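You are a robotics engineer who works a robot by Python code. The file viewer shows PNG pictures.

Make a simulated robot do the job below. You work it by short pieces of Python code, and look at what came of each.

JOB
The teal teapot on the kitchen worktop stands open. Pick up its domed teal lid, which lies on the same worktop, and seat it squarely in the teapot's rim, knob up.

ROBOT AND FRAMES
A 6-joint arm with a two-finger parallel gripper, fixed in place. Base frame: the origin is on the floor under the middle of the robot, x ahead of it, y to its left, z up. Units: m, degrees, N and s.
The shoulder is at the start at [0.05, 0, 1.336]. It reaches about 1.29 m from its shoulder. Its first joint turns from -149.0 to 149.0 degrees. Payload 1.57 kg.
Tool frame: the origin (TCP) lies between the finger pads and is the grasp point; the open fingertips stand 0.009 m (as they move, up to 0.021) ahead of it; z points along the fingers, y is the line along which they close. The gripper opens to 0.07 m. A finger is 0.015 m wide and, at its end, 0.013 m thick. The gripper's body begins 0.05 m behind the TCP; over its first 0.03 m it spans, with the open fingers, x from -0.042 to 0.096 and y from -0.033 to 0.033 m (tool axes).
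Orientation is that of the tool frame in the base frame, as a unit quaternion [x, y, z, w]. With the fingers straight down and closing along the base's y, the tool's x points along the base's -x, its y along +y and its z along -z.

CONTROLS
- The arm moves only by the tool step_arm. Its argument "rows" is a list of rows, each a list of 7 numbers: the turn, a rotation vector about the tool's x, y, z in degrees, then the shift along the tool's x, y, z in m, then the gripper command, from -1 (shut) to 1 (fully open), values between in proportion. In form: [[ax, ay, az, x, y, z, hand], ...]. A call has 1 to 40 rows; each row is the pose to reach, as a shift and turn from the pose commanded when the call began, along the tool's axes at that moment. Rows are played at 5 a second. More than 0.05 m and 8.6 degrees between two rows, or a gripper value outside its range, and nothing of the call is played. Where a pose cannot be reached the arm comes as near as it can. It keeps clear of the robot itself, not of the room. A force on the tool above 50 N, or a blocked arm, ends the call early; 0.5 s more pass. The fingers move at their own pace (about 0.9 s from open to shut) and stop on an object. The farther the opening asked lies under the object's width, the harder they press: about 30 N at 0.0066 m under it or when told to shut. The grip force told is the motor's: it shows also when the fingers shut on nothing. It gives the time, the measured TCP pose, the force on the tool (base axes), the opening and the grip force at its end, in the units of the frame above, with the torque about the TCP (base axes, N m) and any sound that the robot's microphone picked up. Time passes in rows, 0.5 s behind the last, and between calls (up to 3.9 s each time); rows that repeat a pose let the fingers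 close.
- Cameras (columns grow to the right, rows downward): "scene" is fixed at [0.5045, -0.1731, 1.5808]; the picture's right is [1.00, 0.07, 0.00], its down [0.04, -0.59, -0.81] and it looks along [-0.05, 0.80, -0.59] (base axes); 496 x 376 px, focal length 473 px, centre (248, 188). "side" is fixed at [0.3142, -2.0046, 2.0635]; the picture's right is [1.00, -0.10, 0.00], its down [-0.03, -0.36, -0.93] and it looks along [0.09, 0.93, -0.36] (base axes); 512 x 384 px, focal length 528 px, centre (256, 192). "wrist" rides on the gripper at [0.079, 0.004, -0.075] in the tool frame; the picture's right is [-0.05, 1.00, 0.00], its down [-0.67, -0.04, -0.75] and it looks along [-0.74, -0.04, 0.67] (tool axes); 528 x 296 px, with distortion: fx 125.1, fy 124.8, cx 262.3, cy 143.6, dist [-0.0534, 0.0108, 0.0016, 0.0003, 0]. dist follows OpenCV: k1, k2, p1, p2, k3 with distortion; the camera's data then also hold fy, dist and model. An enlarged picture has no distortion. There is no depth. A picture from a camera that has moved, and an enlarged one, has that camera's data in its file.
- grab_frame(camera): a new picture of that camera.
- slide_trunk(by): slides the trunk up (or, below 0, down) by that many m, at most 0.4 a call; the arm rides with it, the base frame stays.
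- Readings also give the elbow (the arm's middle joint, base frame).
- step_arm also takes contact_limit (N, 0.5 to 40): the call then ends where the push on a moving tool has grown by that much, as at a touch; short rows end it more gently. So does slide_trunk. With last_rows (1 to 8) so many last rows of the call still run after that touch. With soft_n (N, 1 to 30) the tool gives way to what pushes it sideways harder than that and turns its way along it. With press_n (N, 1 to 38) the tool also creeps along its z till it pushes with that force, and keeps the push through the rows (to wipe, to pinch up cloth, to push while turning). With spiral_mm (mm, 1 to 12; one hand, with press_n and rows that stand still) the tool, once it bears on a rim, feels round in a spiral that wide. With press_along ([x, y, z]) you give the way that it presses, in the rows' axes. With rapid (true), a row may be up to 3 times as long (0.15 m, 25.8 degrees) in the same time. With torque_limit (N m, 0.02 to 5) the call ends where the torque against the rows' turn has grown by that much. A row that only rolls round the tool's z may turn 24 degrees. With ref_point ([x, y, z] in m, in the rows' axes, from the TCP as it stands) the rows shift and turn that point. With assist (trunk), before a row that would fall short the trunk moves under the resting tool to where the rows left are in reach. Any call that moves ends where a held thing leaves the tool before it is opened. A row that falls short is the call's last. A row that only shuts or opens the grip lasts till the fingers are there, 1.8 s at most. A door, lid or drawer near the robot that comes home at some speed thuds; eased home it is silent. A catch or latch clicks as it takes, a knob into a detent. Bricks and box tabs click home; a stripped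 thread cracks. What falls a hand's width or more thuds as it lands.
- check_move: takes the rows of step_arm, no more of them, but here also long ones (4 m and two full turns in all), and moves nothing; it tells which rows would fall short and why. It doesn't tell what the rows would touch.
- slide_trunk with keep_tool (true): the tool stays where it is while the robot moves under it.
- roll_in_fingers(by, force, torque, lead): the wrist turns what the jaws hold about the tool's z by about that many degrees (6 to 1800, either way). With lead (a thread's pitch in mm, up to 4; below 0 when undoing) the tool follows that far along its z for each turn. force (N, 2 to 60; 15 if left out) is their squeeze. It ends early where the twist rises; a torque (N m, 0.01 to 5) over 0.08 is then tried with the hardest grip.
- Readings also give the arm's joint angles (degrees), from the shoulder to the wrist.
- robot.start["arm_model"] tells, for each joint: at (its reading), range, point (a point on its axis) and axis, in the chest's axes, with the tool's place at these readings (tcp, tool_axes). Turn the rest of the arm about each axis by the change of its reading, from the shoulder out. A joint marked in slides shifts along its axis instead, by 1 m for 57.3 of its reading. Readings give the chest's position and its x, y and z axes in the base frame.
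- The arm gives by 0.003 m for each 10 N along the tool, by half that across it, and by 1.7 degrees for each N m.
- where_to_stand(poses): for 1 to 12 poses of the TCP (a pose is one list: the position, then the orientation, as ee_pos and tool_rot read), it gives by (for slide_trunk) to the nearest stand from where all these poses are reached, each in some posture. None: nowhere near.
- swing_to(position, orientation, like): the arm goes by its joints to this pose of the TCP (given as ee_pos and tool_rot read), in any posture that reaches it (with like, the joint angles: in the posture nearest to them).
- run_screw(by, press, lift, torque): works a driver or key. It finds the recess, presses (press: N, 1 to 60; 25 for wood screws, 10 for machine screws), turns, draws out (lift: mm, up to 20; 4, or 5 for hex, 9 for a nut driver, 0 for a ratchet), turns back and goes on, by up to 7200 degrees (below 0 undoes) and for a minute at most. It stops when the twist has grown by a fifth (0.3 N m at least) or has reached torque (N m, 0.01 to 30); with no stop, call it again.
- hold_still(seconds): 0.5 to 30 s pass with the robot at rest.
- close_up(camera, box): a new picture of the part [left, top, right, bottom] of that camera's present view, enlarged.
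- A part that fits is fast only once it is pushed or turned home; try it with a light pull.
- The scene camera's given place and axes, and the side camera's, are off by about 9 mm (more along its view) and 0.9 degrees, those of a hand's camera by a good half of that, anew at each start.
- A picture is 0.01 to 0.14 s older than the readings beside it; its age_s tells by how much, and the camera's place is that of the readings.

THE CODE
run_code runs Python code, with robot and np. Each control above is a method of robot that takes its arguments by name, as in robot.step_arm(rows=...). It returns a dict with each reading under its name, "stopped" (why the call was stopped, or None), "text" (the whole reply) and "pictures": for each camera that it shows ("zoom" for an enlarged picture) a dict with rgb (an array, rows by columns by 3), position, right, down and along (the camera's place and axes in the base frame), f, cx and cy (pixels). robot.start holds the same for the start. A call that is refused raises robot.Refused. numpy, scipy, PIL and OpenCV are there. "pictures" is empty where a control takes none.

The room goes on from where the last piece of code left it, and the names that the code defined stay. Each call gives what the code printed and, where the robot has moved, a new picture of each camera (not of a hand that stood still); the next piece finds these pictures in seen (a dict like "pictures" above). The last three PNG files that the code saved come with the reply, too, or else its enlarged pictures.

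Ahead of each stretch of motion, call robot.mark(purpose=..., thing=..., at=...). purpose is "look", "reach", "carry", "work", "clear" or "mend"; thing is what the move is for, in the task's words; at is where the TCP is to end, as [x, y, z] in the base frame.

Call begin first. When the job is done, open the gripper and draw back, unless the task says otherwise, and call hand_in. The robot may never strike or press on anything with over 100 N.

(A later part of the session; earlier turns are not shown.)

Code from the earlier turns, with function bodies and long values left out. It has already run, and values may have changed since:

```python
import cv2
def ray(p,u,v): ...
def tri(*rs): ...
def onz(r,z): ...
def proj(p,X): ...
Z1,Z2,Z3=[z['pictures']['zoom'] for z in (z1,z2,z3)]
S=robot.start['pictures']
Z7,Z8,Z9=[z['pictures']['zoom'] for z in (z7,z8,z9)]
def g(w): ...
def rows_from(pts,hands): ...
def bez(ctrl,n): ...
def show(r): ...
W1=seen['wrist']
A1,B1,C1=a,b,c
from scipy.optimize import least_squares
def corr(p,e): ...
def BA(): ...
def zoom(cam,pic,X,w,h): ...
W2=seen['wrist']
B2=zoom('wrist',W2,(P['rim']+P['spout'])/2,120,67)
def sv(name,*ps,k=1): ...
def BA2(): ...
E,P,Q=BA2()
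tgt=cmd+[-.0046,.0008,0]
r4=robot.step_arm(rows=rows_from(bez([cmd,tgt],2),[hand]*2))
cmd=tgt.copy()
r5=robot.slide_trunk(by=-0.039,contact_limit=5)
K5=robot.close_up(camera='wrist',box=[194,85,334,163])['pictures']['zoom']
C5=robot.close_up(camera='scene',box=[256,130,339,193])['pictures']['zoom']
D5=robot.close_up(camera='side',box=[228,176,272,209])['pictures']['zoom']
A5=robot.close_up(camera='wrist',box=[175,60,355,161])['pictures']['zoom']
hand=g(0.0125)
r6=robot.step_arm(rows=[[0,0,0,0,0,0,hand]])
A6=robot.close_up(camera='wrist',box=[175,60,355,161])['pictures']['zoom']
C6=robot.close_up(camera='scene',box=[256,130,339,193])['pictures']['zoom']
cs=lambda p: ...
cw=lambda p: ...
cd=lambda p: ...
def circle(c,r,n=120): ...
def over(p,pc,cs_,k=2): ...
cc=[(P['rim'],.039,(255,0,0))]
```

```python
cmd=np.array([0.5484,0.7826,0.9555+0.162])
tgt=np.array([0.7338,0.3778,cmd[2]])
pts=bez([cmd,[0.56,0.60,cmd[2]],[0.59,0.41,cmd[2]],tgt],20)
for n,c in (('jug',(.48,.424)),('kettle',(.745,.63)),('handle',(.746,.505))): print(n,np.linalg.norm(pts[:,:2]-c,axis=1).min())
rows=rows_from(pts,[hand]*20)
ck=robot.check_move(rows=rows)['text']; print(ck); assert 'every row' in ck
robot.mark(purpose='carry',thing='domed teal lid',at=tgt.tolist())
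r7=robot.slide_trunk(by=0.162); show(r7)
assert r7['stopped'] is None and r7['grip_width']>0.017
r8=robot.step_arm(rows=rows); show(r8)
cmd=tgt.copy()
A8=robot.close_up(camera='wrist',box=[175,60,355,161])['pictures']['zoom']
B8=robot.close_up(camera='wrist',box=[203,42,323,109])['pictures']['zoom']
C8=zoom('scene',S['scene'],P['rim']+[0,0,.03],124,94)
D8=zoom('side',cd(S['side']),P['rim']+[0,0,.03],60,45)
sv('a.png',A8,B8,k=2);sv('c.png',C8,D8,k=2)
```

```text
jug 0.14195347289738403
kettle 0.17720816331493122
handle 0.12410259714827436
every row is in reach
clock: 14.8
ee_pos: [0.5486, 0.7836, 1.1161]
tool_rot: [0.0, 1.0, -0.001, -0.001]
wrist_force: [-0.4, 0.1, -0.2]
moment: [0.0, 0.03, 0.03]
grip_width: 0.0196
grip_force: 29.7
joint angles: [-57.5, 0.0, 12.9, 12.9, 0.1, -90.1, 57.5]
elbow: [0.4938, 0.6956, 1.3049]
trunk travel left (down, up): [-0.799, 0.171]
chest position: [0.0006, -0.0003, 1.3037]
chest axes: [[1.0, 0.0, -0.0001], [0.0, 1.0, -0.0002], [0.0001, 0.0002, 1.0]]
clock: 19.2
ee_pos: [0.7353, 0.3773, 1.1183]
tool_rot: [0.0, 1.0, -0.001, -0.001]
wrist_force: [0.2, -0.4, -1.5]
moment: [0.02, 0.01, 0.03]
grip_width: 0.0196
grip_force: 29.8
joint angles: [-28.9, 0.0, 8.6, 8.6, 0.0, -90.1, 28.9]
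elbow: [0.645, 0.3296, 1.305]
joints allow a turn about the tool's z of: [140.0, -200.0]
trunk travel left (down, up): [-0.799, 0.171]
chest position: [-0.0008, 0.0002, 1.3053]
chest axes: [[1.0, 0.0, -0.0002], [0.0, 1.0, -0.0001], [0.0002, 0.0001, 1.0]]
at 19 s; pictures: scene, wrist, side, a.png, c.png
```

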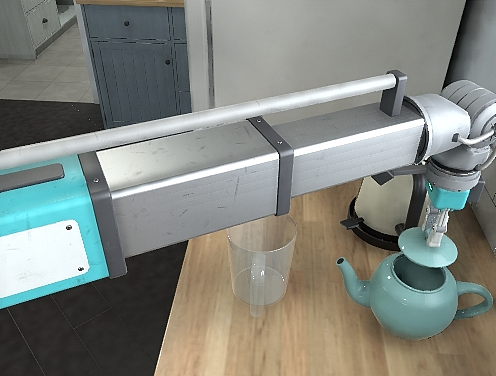

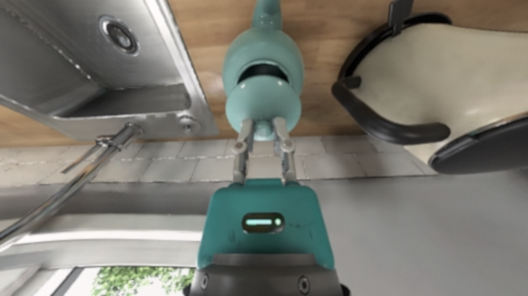

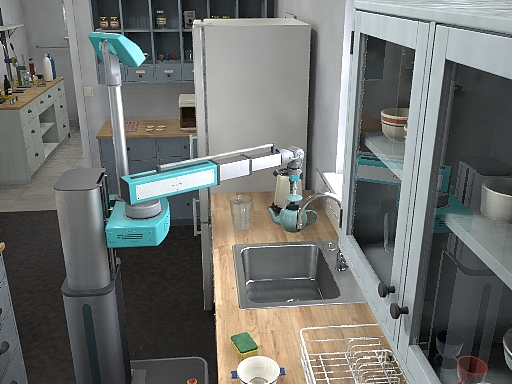

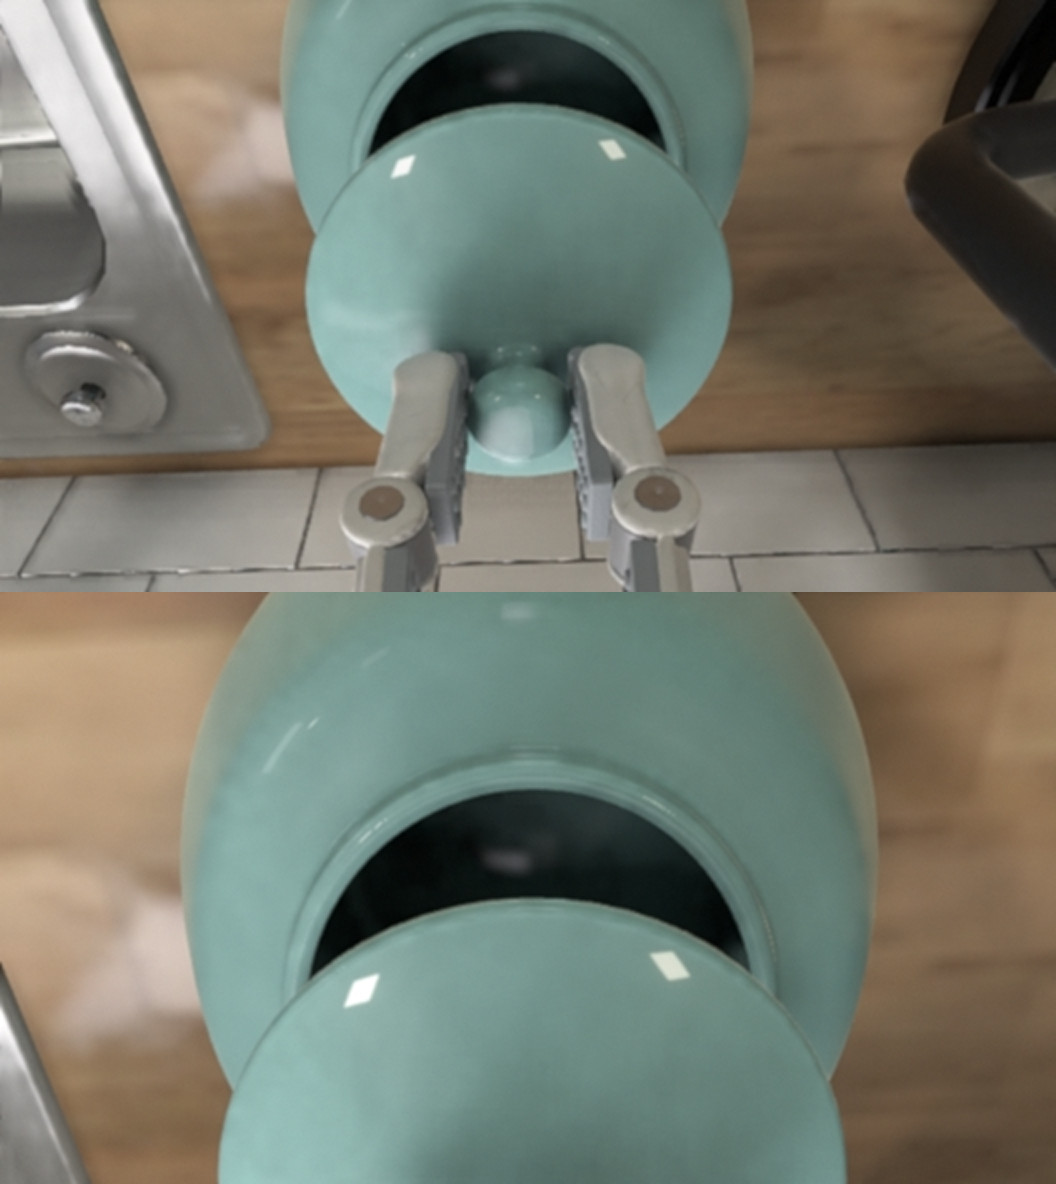

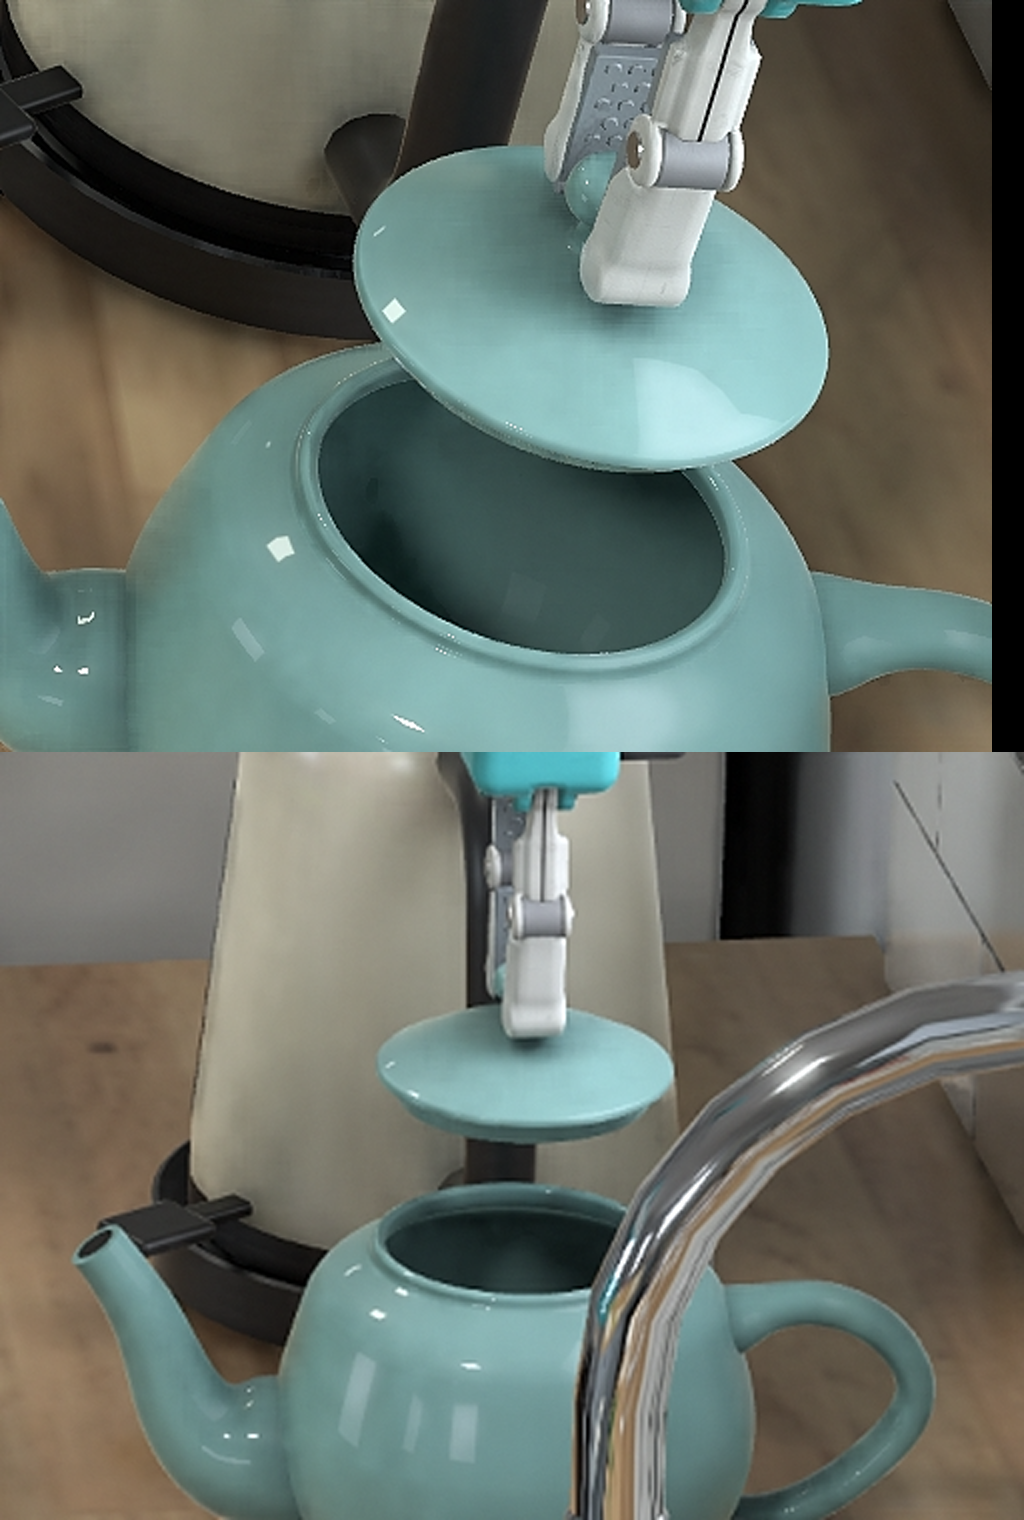

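```python
from scipy.ndimage import map_coordinates, gaussian_filter
def snap(p,uv,rng=3):
    uv=np.array(uv,float)/2
    im=gaussian_filter(p['rgb'].astype(float),(0.7,0.7,0))
    gy,gx=np.gradient(im,axis=(0,1)); mag=np.sqrt((gx**2+gy**2).sum(2))
    out=[]
    for u,v in uv:
        sl=np.s_[int(v)-3:int(v)+4,int(u)-3:int(u)+4]
        J=np.array([[(gx[sl]**2).sum(),(gx[sl]*gy[sl]).sum()],[(gx[sl]*gy[sl]).sum(),(gy[sl]**2).sum()]])
        n=np.linalg.eigh(J)[1][:,1]; s=np.linspace(-rng,rng,61)
        m=map_coordinates(mag,[v-.5+s*n[1],u-.5+s*n[0]],order=3)
        out.append(np.array([u,v])+s[m.argmax()]*n)
    return np.array(out)
data=[
('lid',cw(A8),snap(A8,[(306,295),(732,295),(520,103),(520,475),(330,384),(706,385),(355,411),(680,413),(400,135),(640,133),(316,240),(724,240)],2)),
('lid',cs(C8),snap(C8,[(354,262),(829,352),(490,146),(400,174),(640,471),(760,447),(790,255),(470,420),(812,402),(560,458)],2)),
('lid',cd(D8),snap(D8,[(378,1067-752),(674,1072-752),(420,1025-752),(630,1028-752),(580,1011-752)],1.5)),
('rim',cw(B8),snap(B8,[(528,789-592),(313,965-592),(746,955-592),(360,873-592),(700,868-592),(430,815-592),(630,815-592),(330,920-592),(730,912-592)],3)),
('rim',cs(C8),snap(C8,[(318,468),(725,560),(590,654),(400,588),(500,640),(690,623),(345,535),(345,411),(390,386),(700,495)],2.5)),
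('rim',cd(D8),snap(D8,[(387,1240-752),(520,1294-752),(440,1281-752),(520,1206-752),(440,1215-752)],1.5)),
]
def tdist(r,c,R):
    o,d=r; C=circle(c,R,1441); D=np.linalg.norm(np.cross(C-o,d),axis=1).min()
    return D*np.sign(np.linalg.norm(onz(r,c[2])-c)-R)
def res(x):
    r=[]
    for n,p,uv in data:
        c,R,a=(x[0:3],x[3],x[4]) if n=='lid' else (x[5:8],x[8],-x[9])
        r+=[(tdist(ray(p,u,v),c,R)-a)/.0003 for u,v in uv]
    return np.r_[r,(x[4]-.0015)/.001,(x[9]-.0025)/.001]
o=least_squares(res,np.r_[.734,.378,1.079,.0415,.0015,P['rim'],.041,.0025],x_scale=.001,diff_step=1e-4)
print(o.x.round(4),o.fun.round(1)); print('rim - lid',((o.x[5:8]-o.x[:3])*1e3).round(1))
fit8=o.x
cc=[(o.x[:3],o.x[3]+o.x[4],(255,0,0)),(o.x[5:8],o.x[8]-o.x[9],(255,255,0)),(o.x[:3]-[0,0,.010],.0355,(0,0,255))]
sv('a.png',over(A8,cw(A8),cc),over(B8,cw(B8),cc));sv('c.png',over(C8,cs(C8),cc),over(D8,cd(D8),cc))
```

```text
[0.7343 0.3776 1.0795 0.0398 0.0029 0.7342 0.3781 1.0219 0.043  0.0044] [-0.3 -1.  -1.1  0.   0.1 -0.3  0.2 -0.  -0.7 -1.1 -0.9 -1.7  2.5  0.5
  2.1  2.8 -2.3 -1.   1.1  2.2 -0.2  2.5 -1.   0.8 -1.3 -1.6 -0.1 -2.3
  1.6 -0.8 -0.7 -2.1 -1.9 -2.1  0.3 -1.6  2.1  0.9 -1.4 -0.5 -0.7 -1.1
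 -0.1  4.3  3.8  0.7  2.9  2.3  2.  -2.8 -3.4  1.4  1.9]
rim - lid [ -0.    0.4 -57.6]
at 19 s; pictures: a.png, c.png
```

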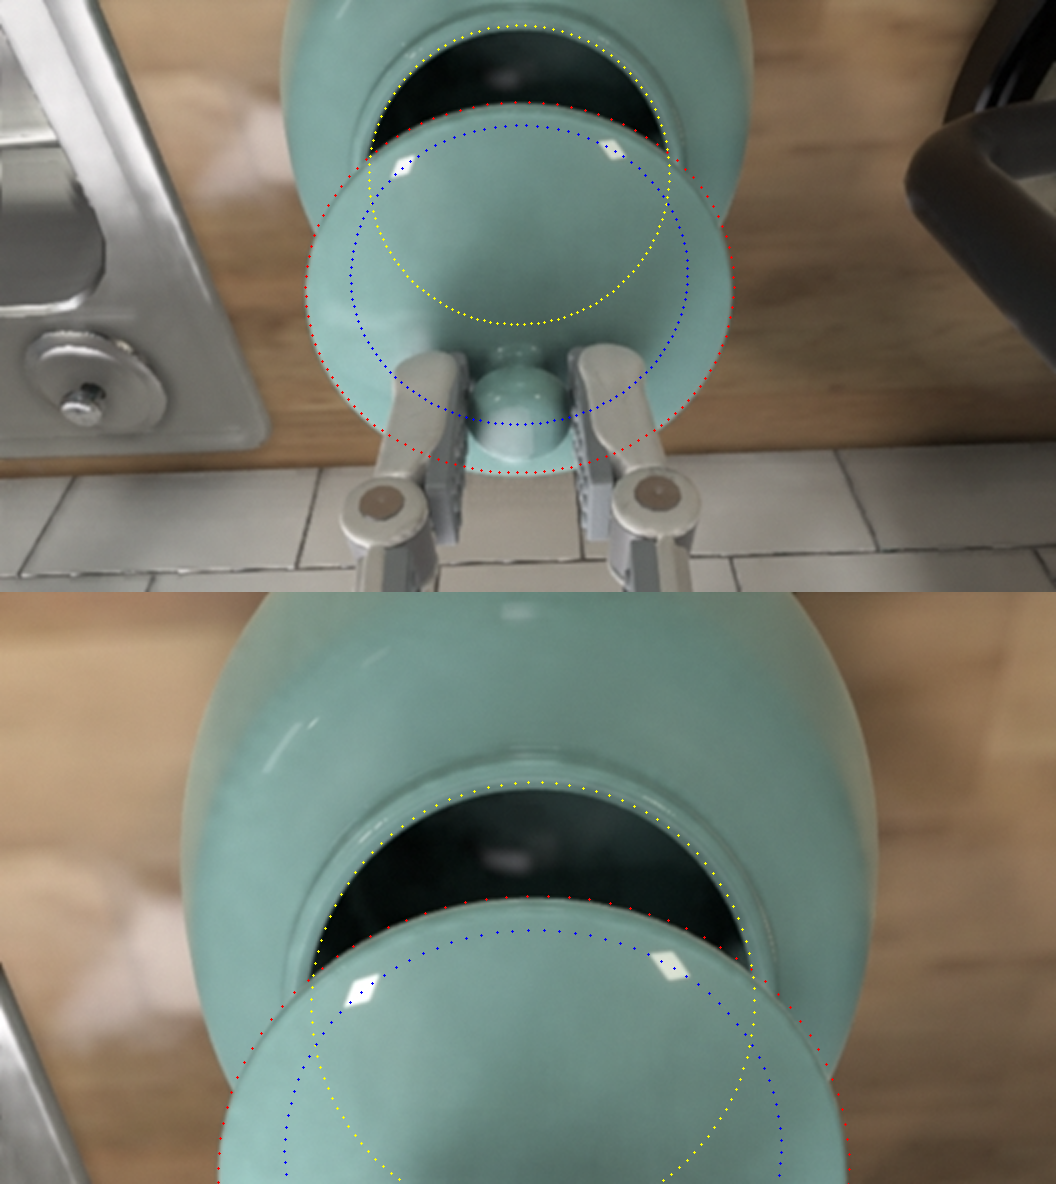

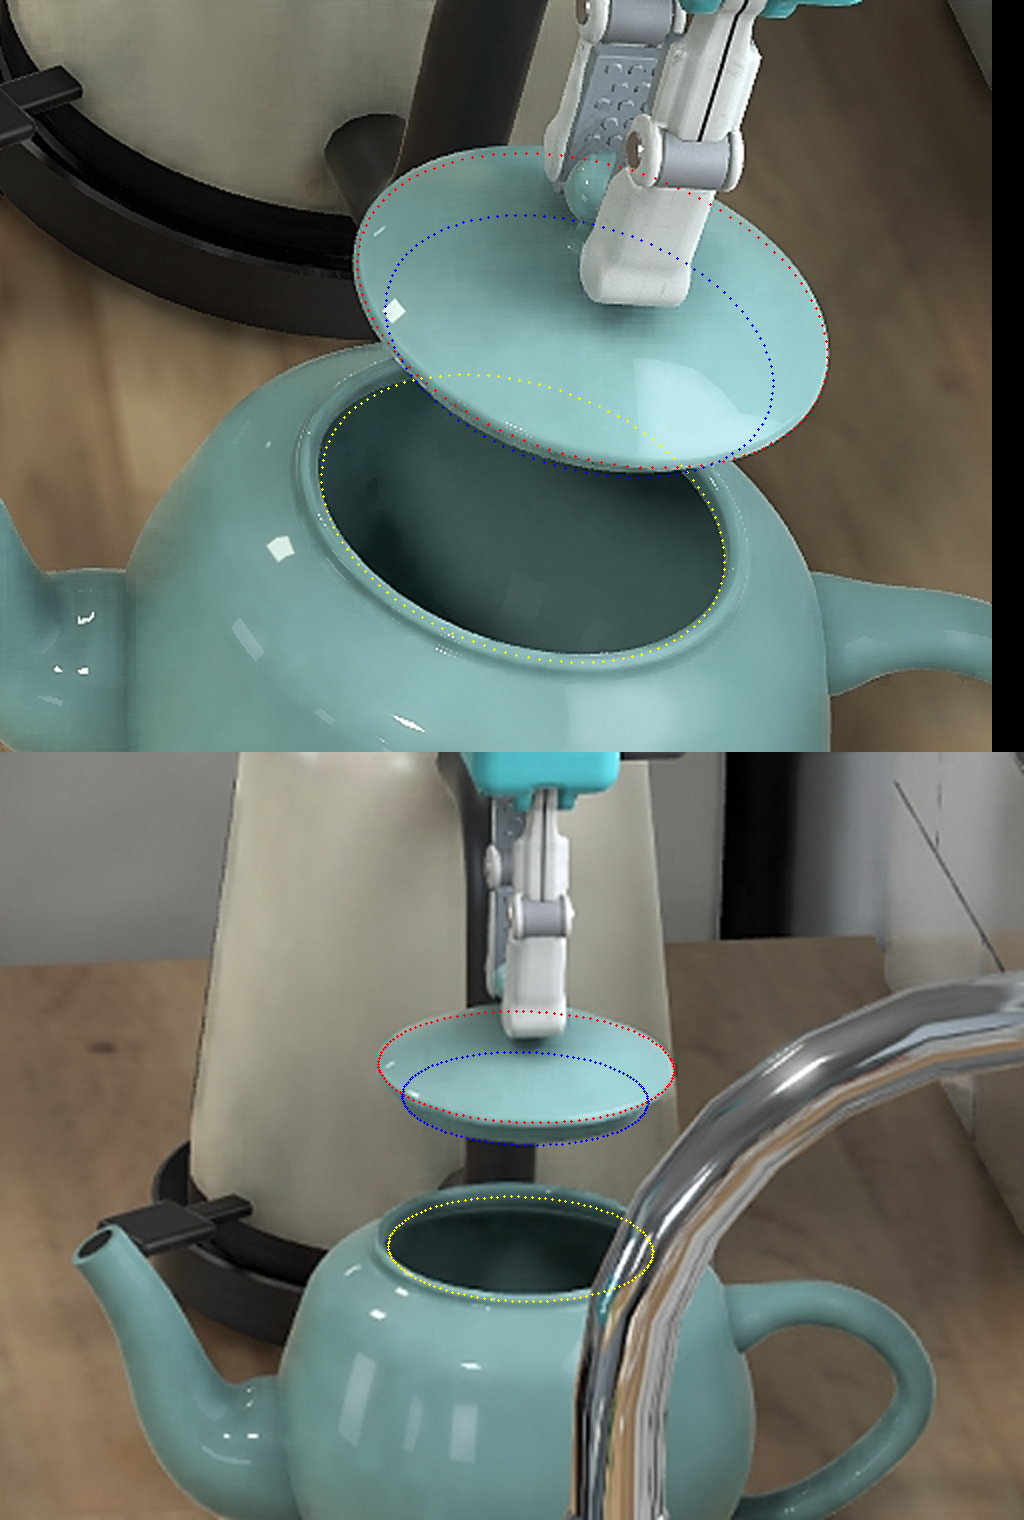

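```python
robot.mark(purpose='carry',thing='domed teal lid',at=[0.734,0.378,1.0655])
r9=robot.slide_trunk(by=-0.054,contact_limit=3); show(r9)
A9=robot.close_up(camera='wrist',box=[175,60,355,161])['pictures']['zoom']
C9=zoom('scene',S['scene'],P['rim']+[0,0,.03],124,94)
D9=zoom('side',cd(S['side']),P['rim']+[0,0,.03],60,45)
sv('a.png',A9,k=2);sv('c.png',C9,D9,k=2)
```

```text
clock: 23.2
ee_pos: [0.7337, 0.3775, 1.0648]
tool_rot: [0.0, 1.0, -0.001, -0.001]
wrist_force: [0.5, 0.8, 2.7]
moment: [-0.03, -0.01, -0.03]
grip_width: 0.0196
grip_force: 29.8
joint angles: [-28.9, 0.0, 8.6, 8.6, 0.0, -90.1, 28.9]
elbow: [0.6466, 0.3273, 1.2487]
trunk travel left (down, up): [-0.746, 0.224]
chest position: [0.0003, -0.0001, 1.2502]
chest axes: [[1.0, 0.0, 0.0001], [0.0, 1.0, 0.0], [-0.0001, 0.0, 1.0]]
stopped: the force on the tool changed by as much as was asked; the commanded pose is now the measured one
at 23 s; pictures: scene, wrist, side, a.png, c.png
```

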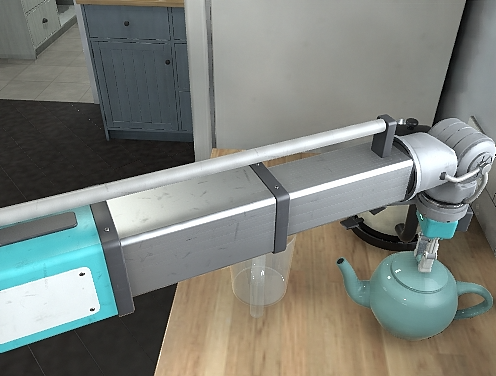

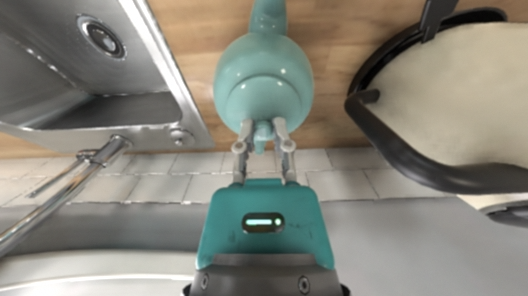

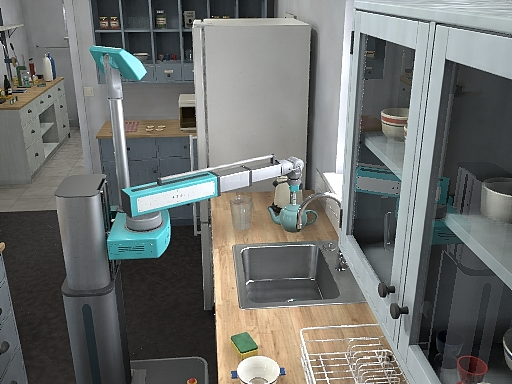

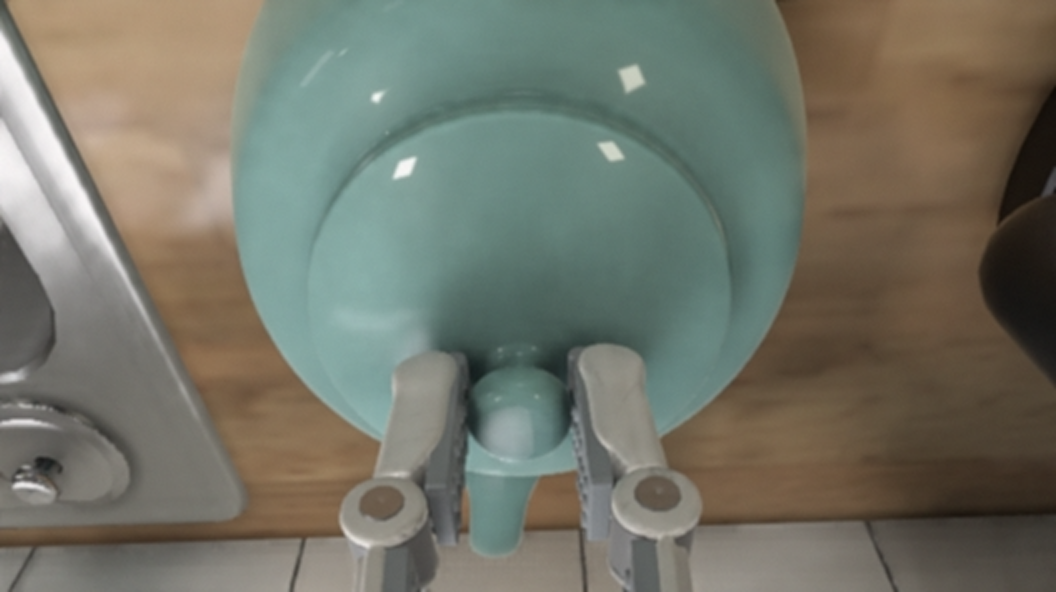

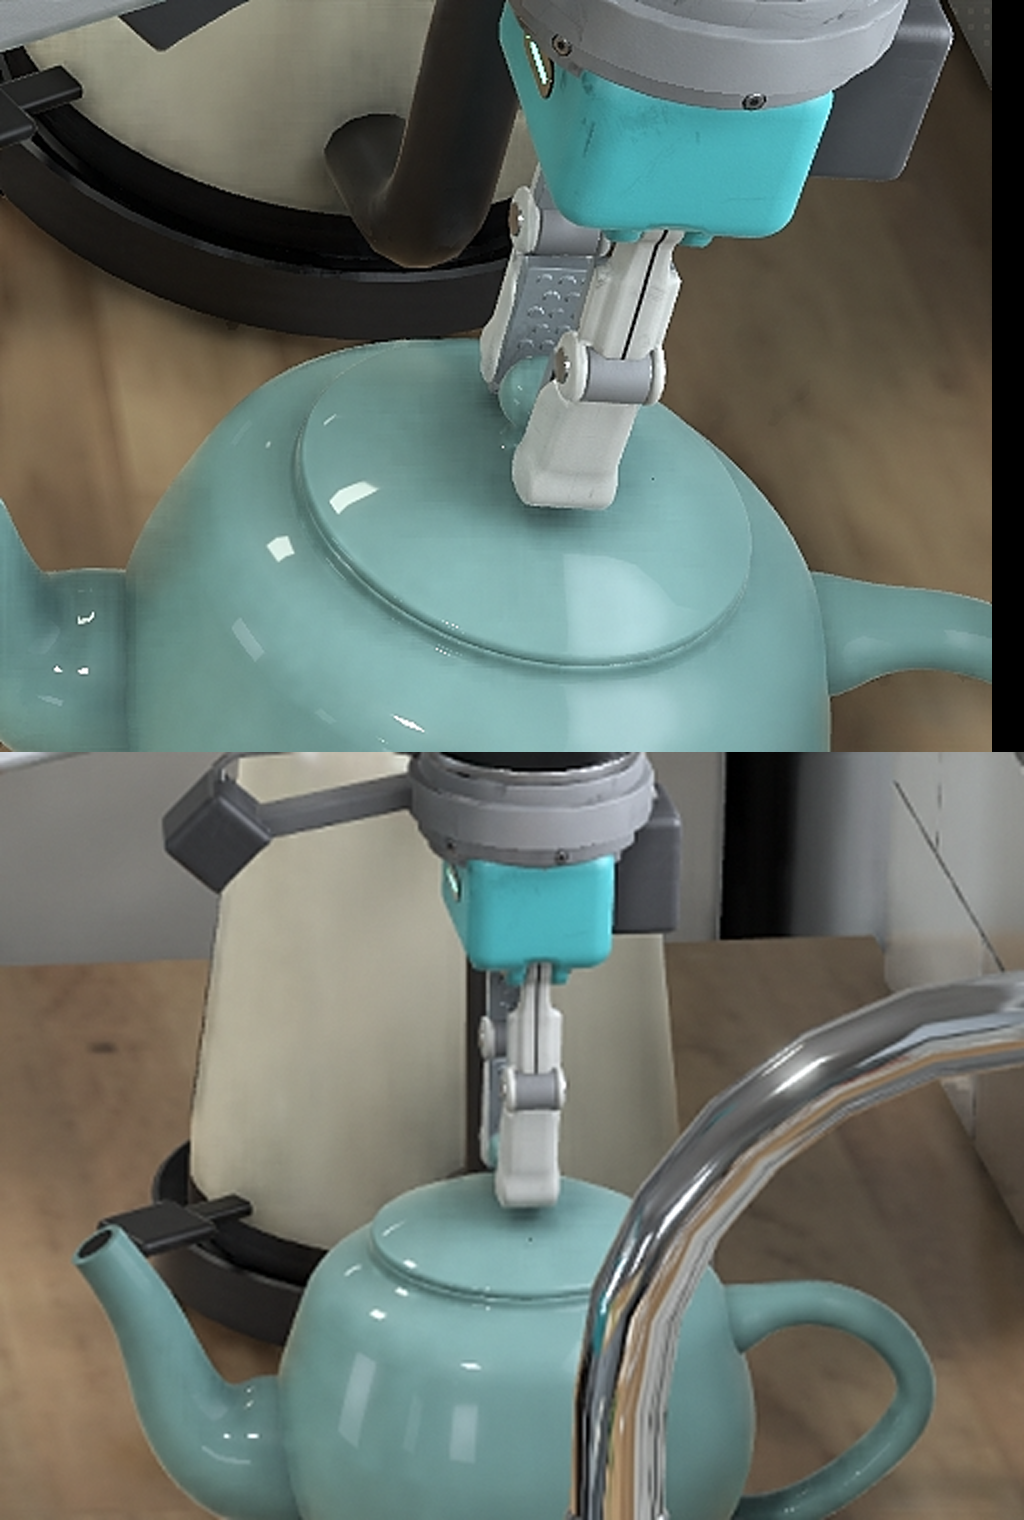

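```python
robot.mark(purpose='clear',thing='domed teal lid',at=[0.734,0.378,1.205])
r10=robot.step_arm(rows=[[0,0,0,0,0,0,1.0]]); show(r10)
assert r10['grip_width']>0.05
r11=robot.slide_trunk(by=0.14); show(r11)
A11=robot.close_up(camera='wrist',box=[193,30,333,108])['pictures']['zoom']
C11=zoom('scene',S['scene'],P['rim']+[0,0,.03],124,94)
D11=zoom('side',cd(S['side']),P['rim']+[0,0,.03],60,45)
sv('a.png',A11,k=2);sv('c.png',C11,D11,k=2)
```

```text
clock: 24.8
ee_pos: [0.7338, 0.3768, 1.0644]
tool_rot: [0.0, 1.0, -0.001, -0.001]
wrist_force: [-0.2, -0.7, 0.1]
mean force: [0.23, 0.04, 0.76]
moment: [-0.02, 0.0, -0.02]
grip_width: 0.0699
grip_force: 0.0
joint angles: [-28.9, 0.0, 8.6, 8.6, -0.1, -90.1, 28.9]
elbow: [0.6466, 0.3273, 1.2487]
joints allow a turn about the tool's z of: [140.0, -200.0]
trunk travel left (down, up): [-0.746, 0.224]
chest position: [0.0005, -0.0, 1.2498]
chest axes: [[1.0, 0.0, -0.0001], [0.0, 1.0, -0.0001], [0.0001, 0.0001, 1.0]]
clock: 26.9
ee_pos: [0.7333, 0.3779, 1.2059]
tool_rot: [0.0, 1.0, -0.001, -0.001]
wrist_force: [0.1, -0.4, 0.1]
moment: [0.0, 0.02, -0.05]
grip_width: 0.0699
grip_force: 0.1
joint angles: [-28.9, 0.0, 8.6, 8.6, -0.1, -90.1, 28.9]
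elbow: [0.6468, 0.3295, 1.3907]
trunk travel left (down, up): [-0.886, 0.084]
chest position: [0.0004, -0.0, 1.3905]
chest axes: [[1.0, 0.0, -0.0002], [0.0, 1.0, -0.0001], [0.0002, 0.0001, 1.0]]
at 27 s; pictures: scene, wrist, side, a.png, c.png
```

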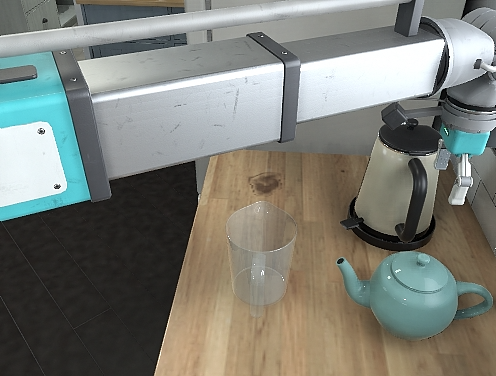

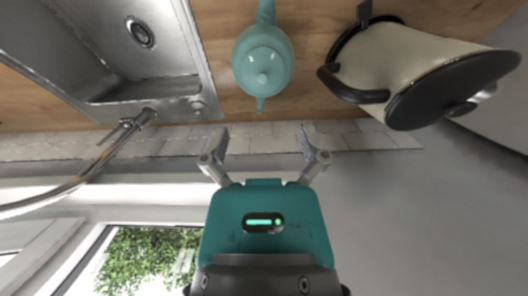

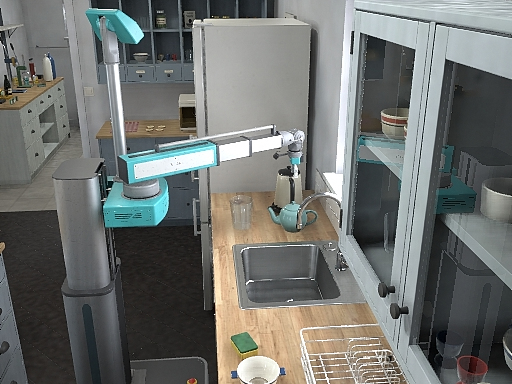

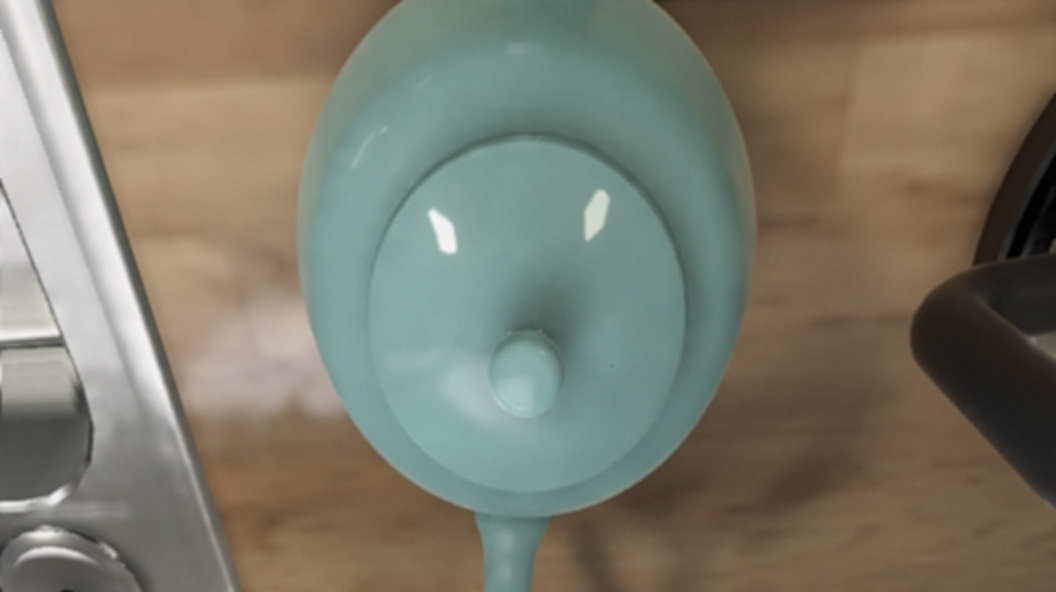

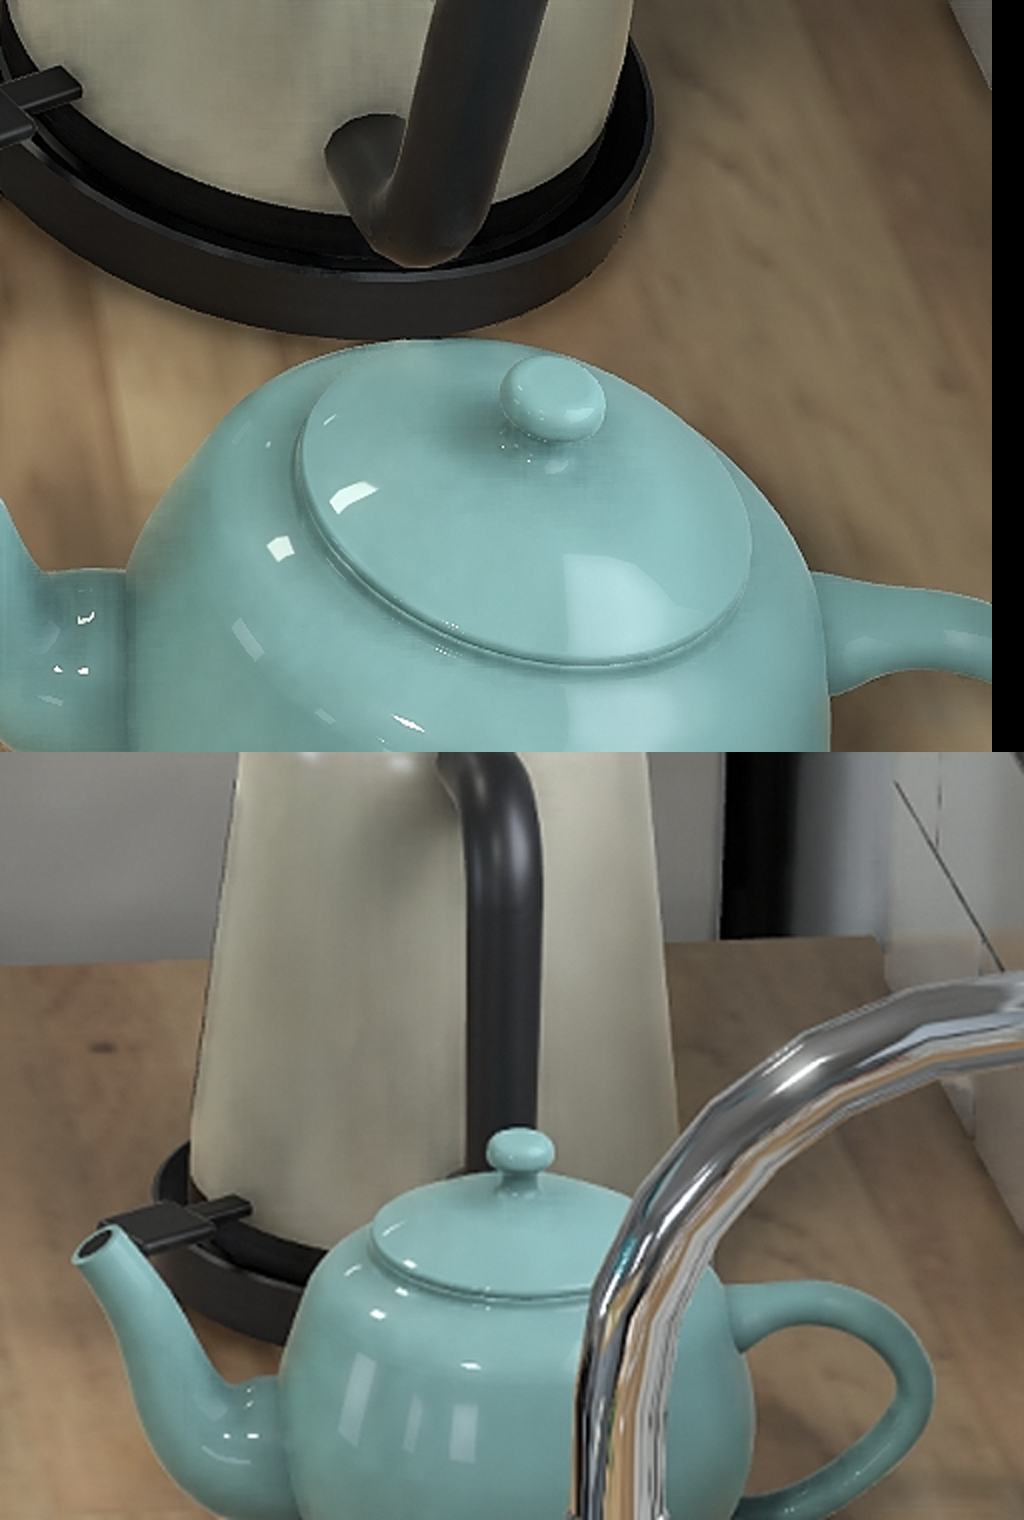

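Request:
hand_in()

```text
Handed in.
```

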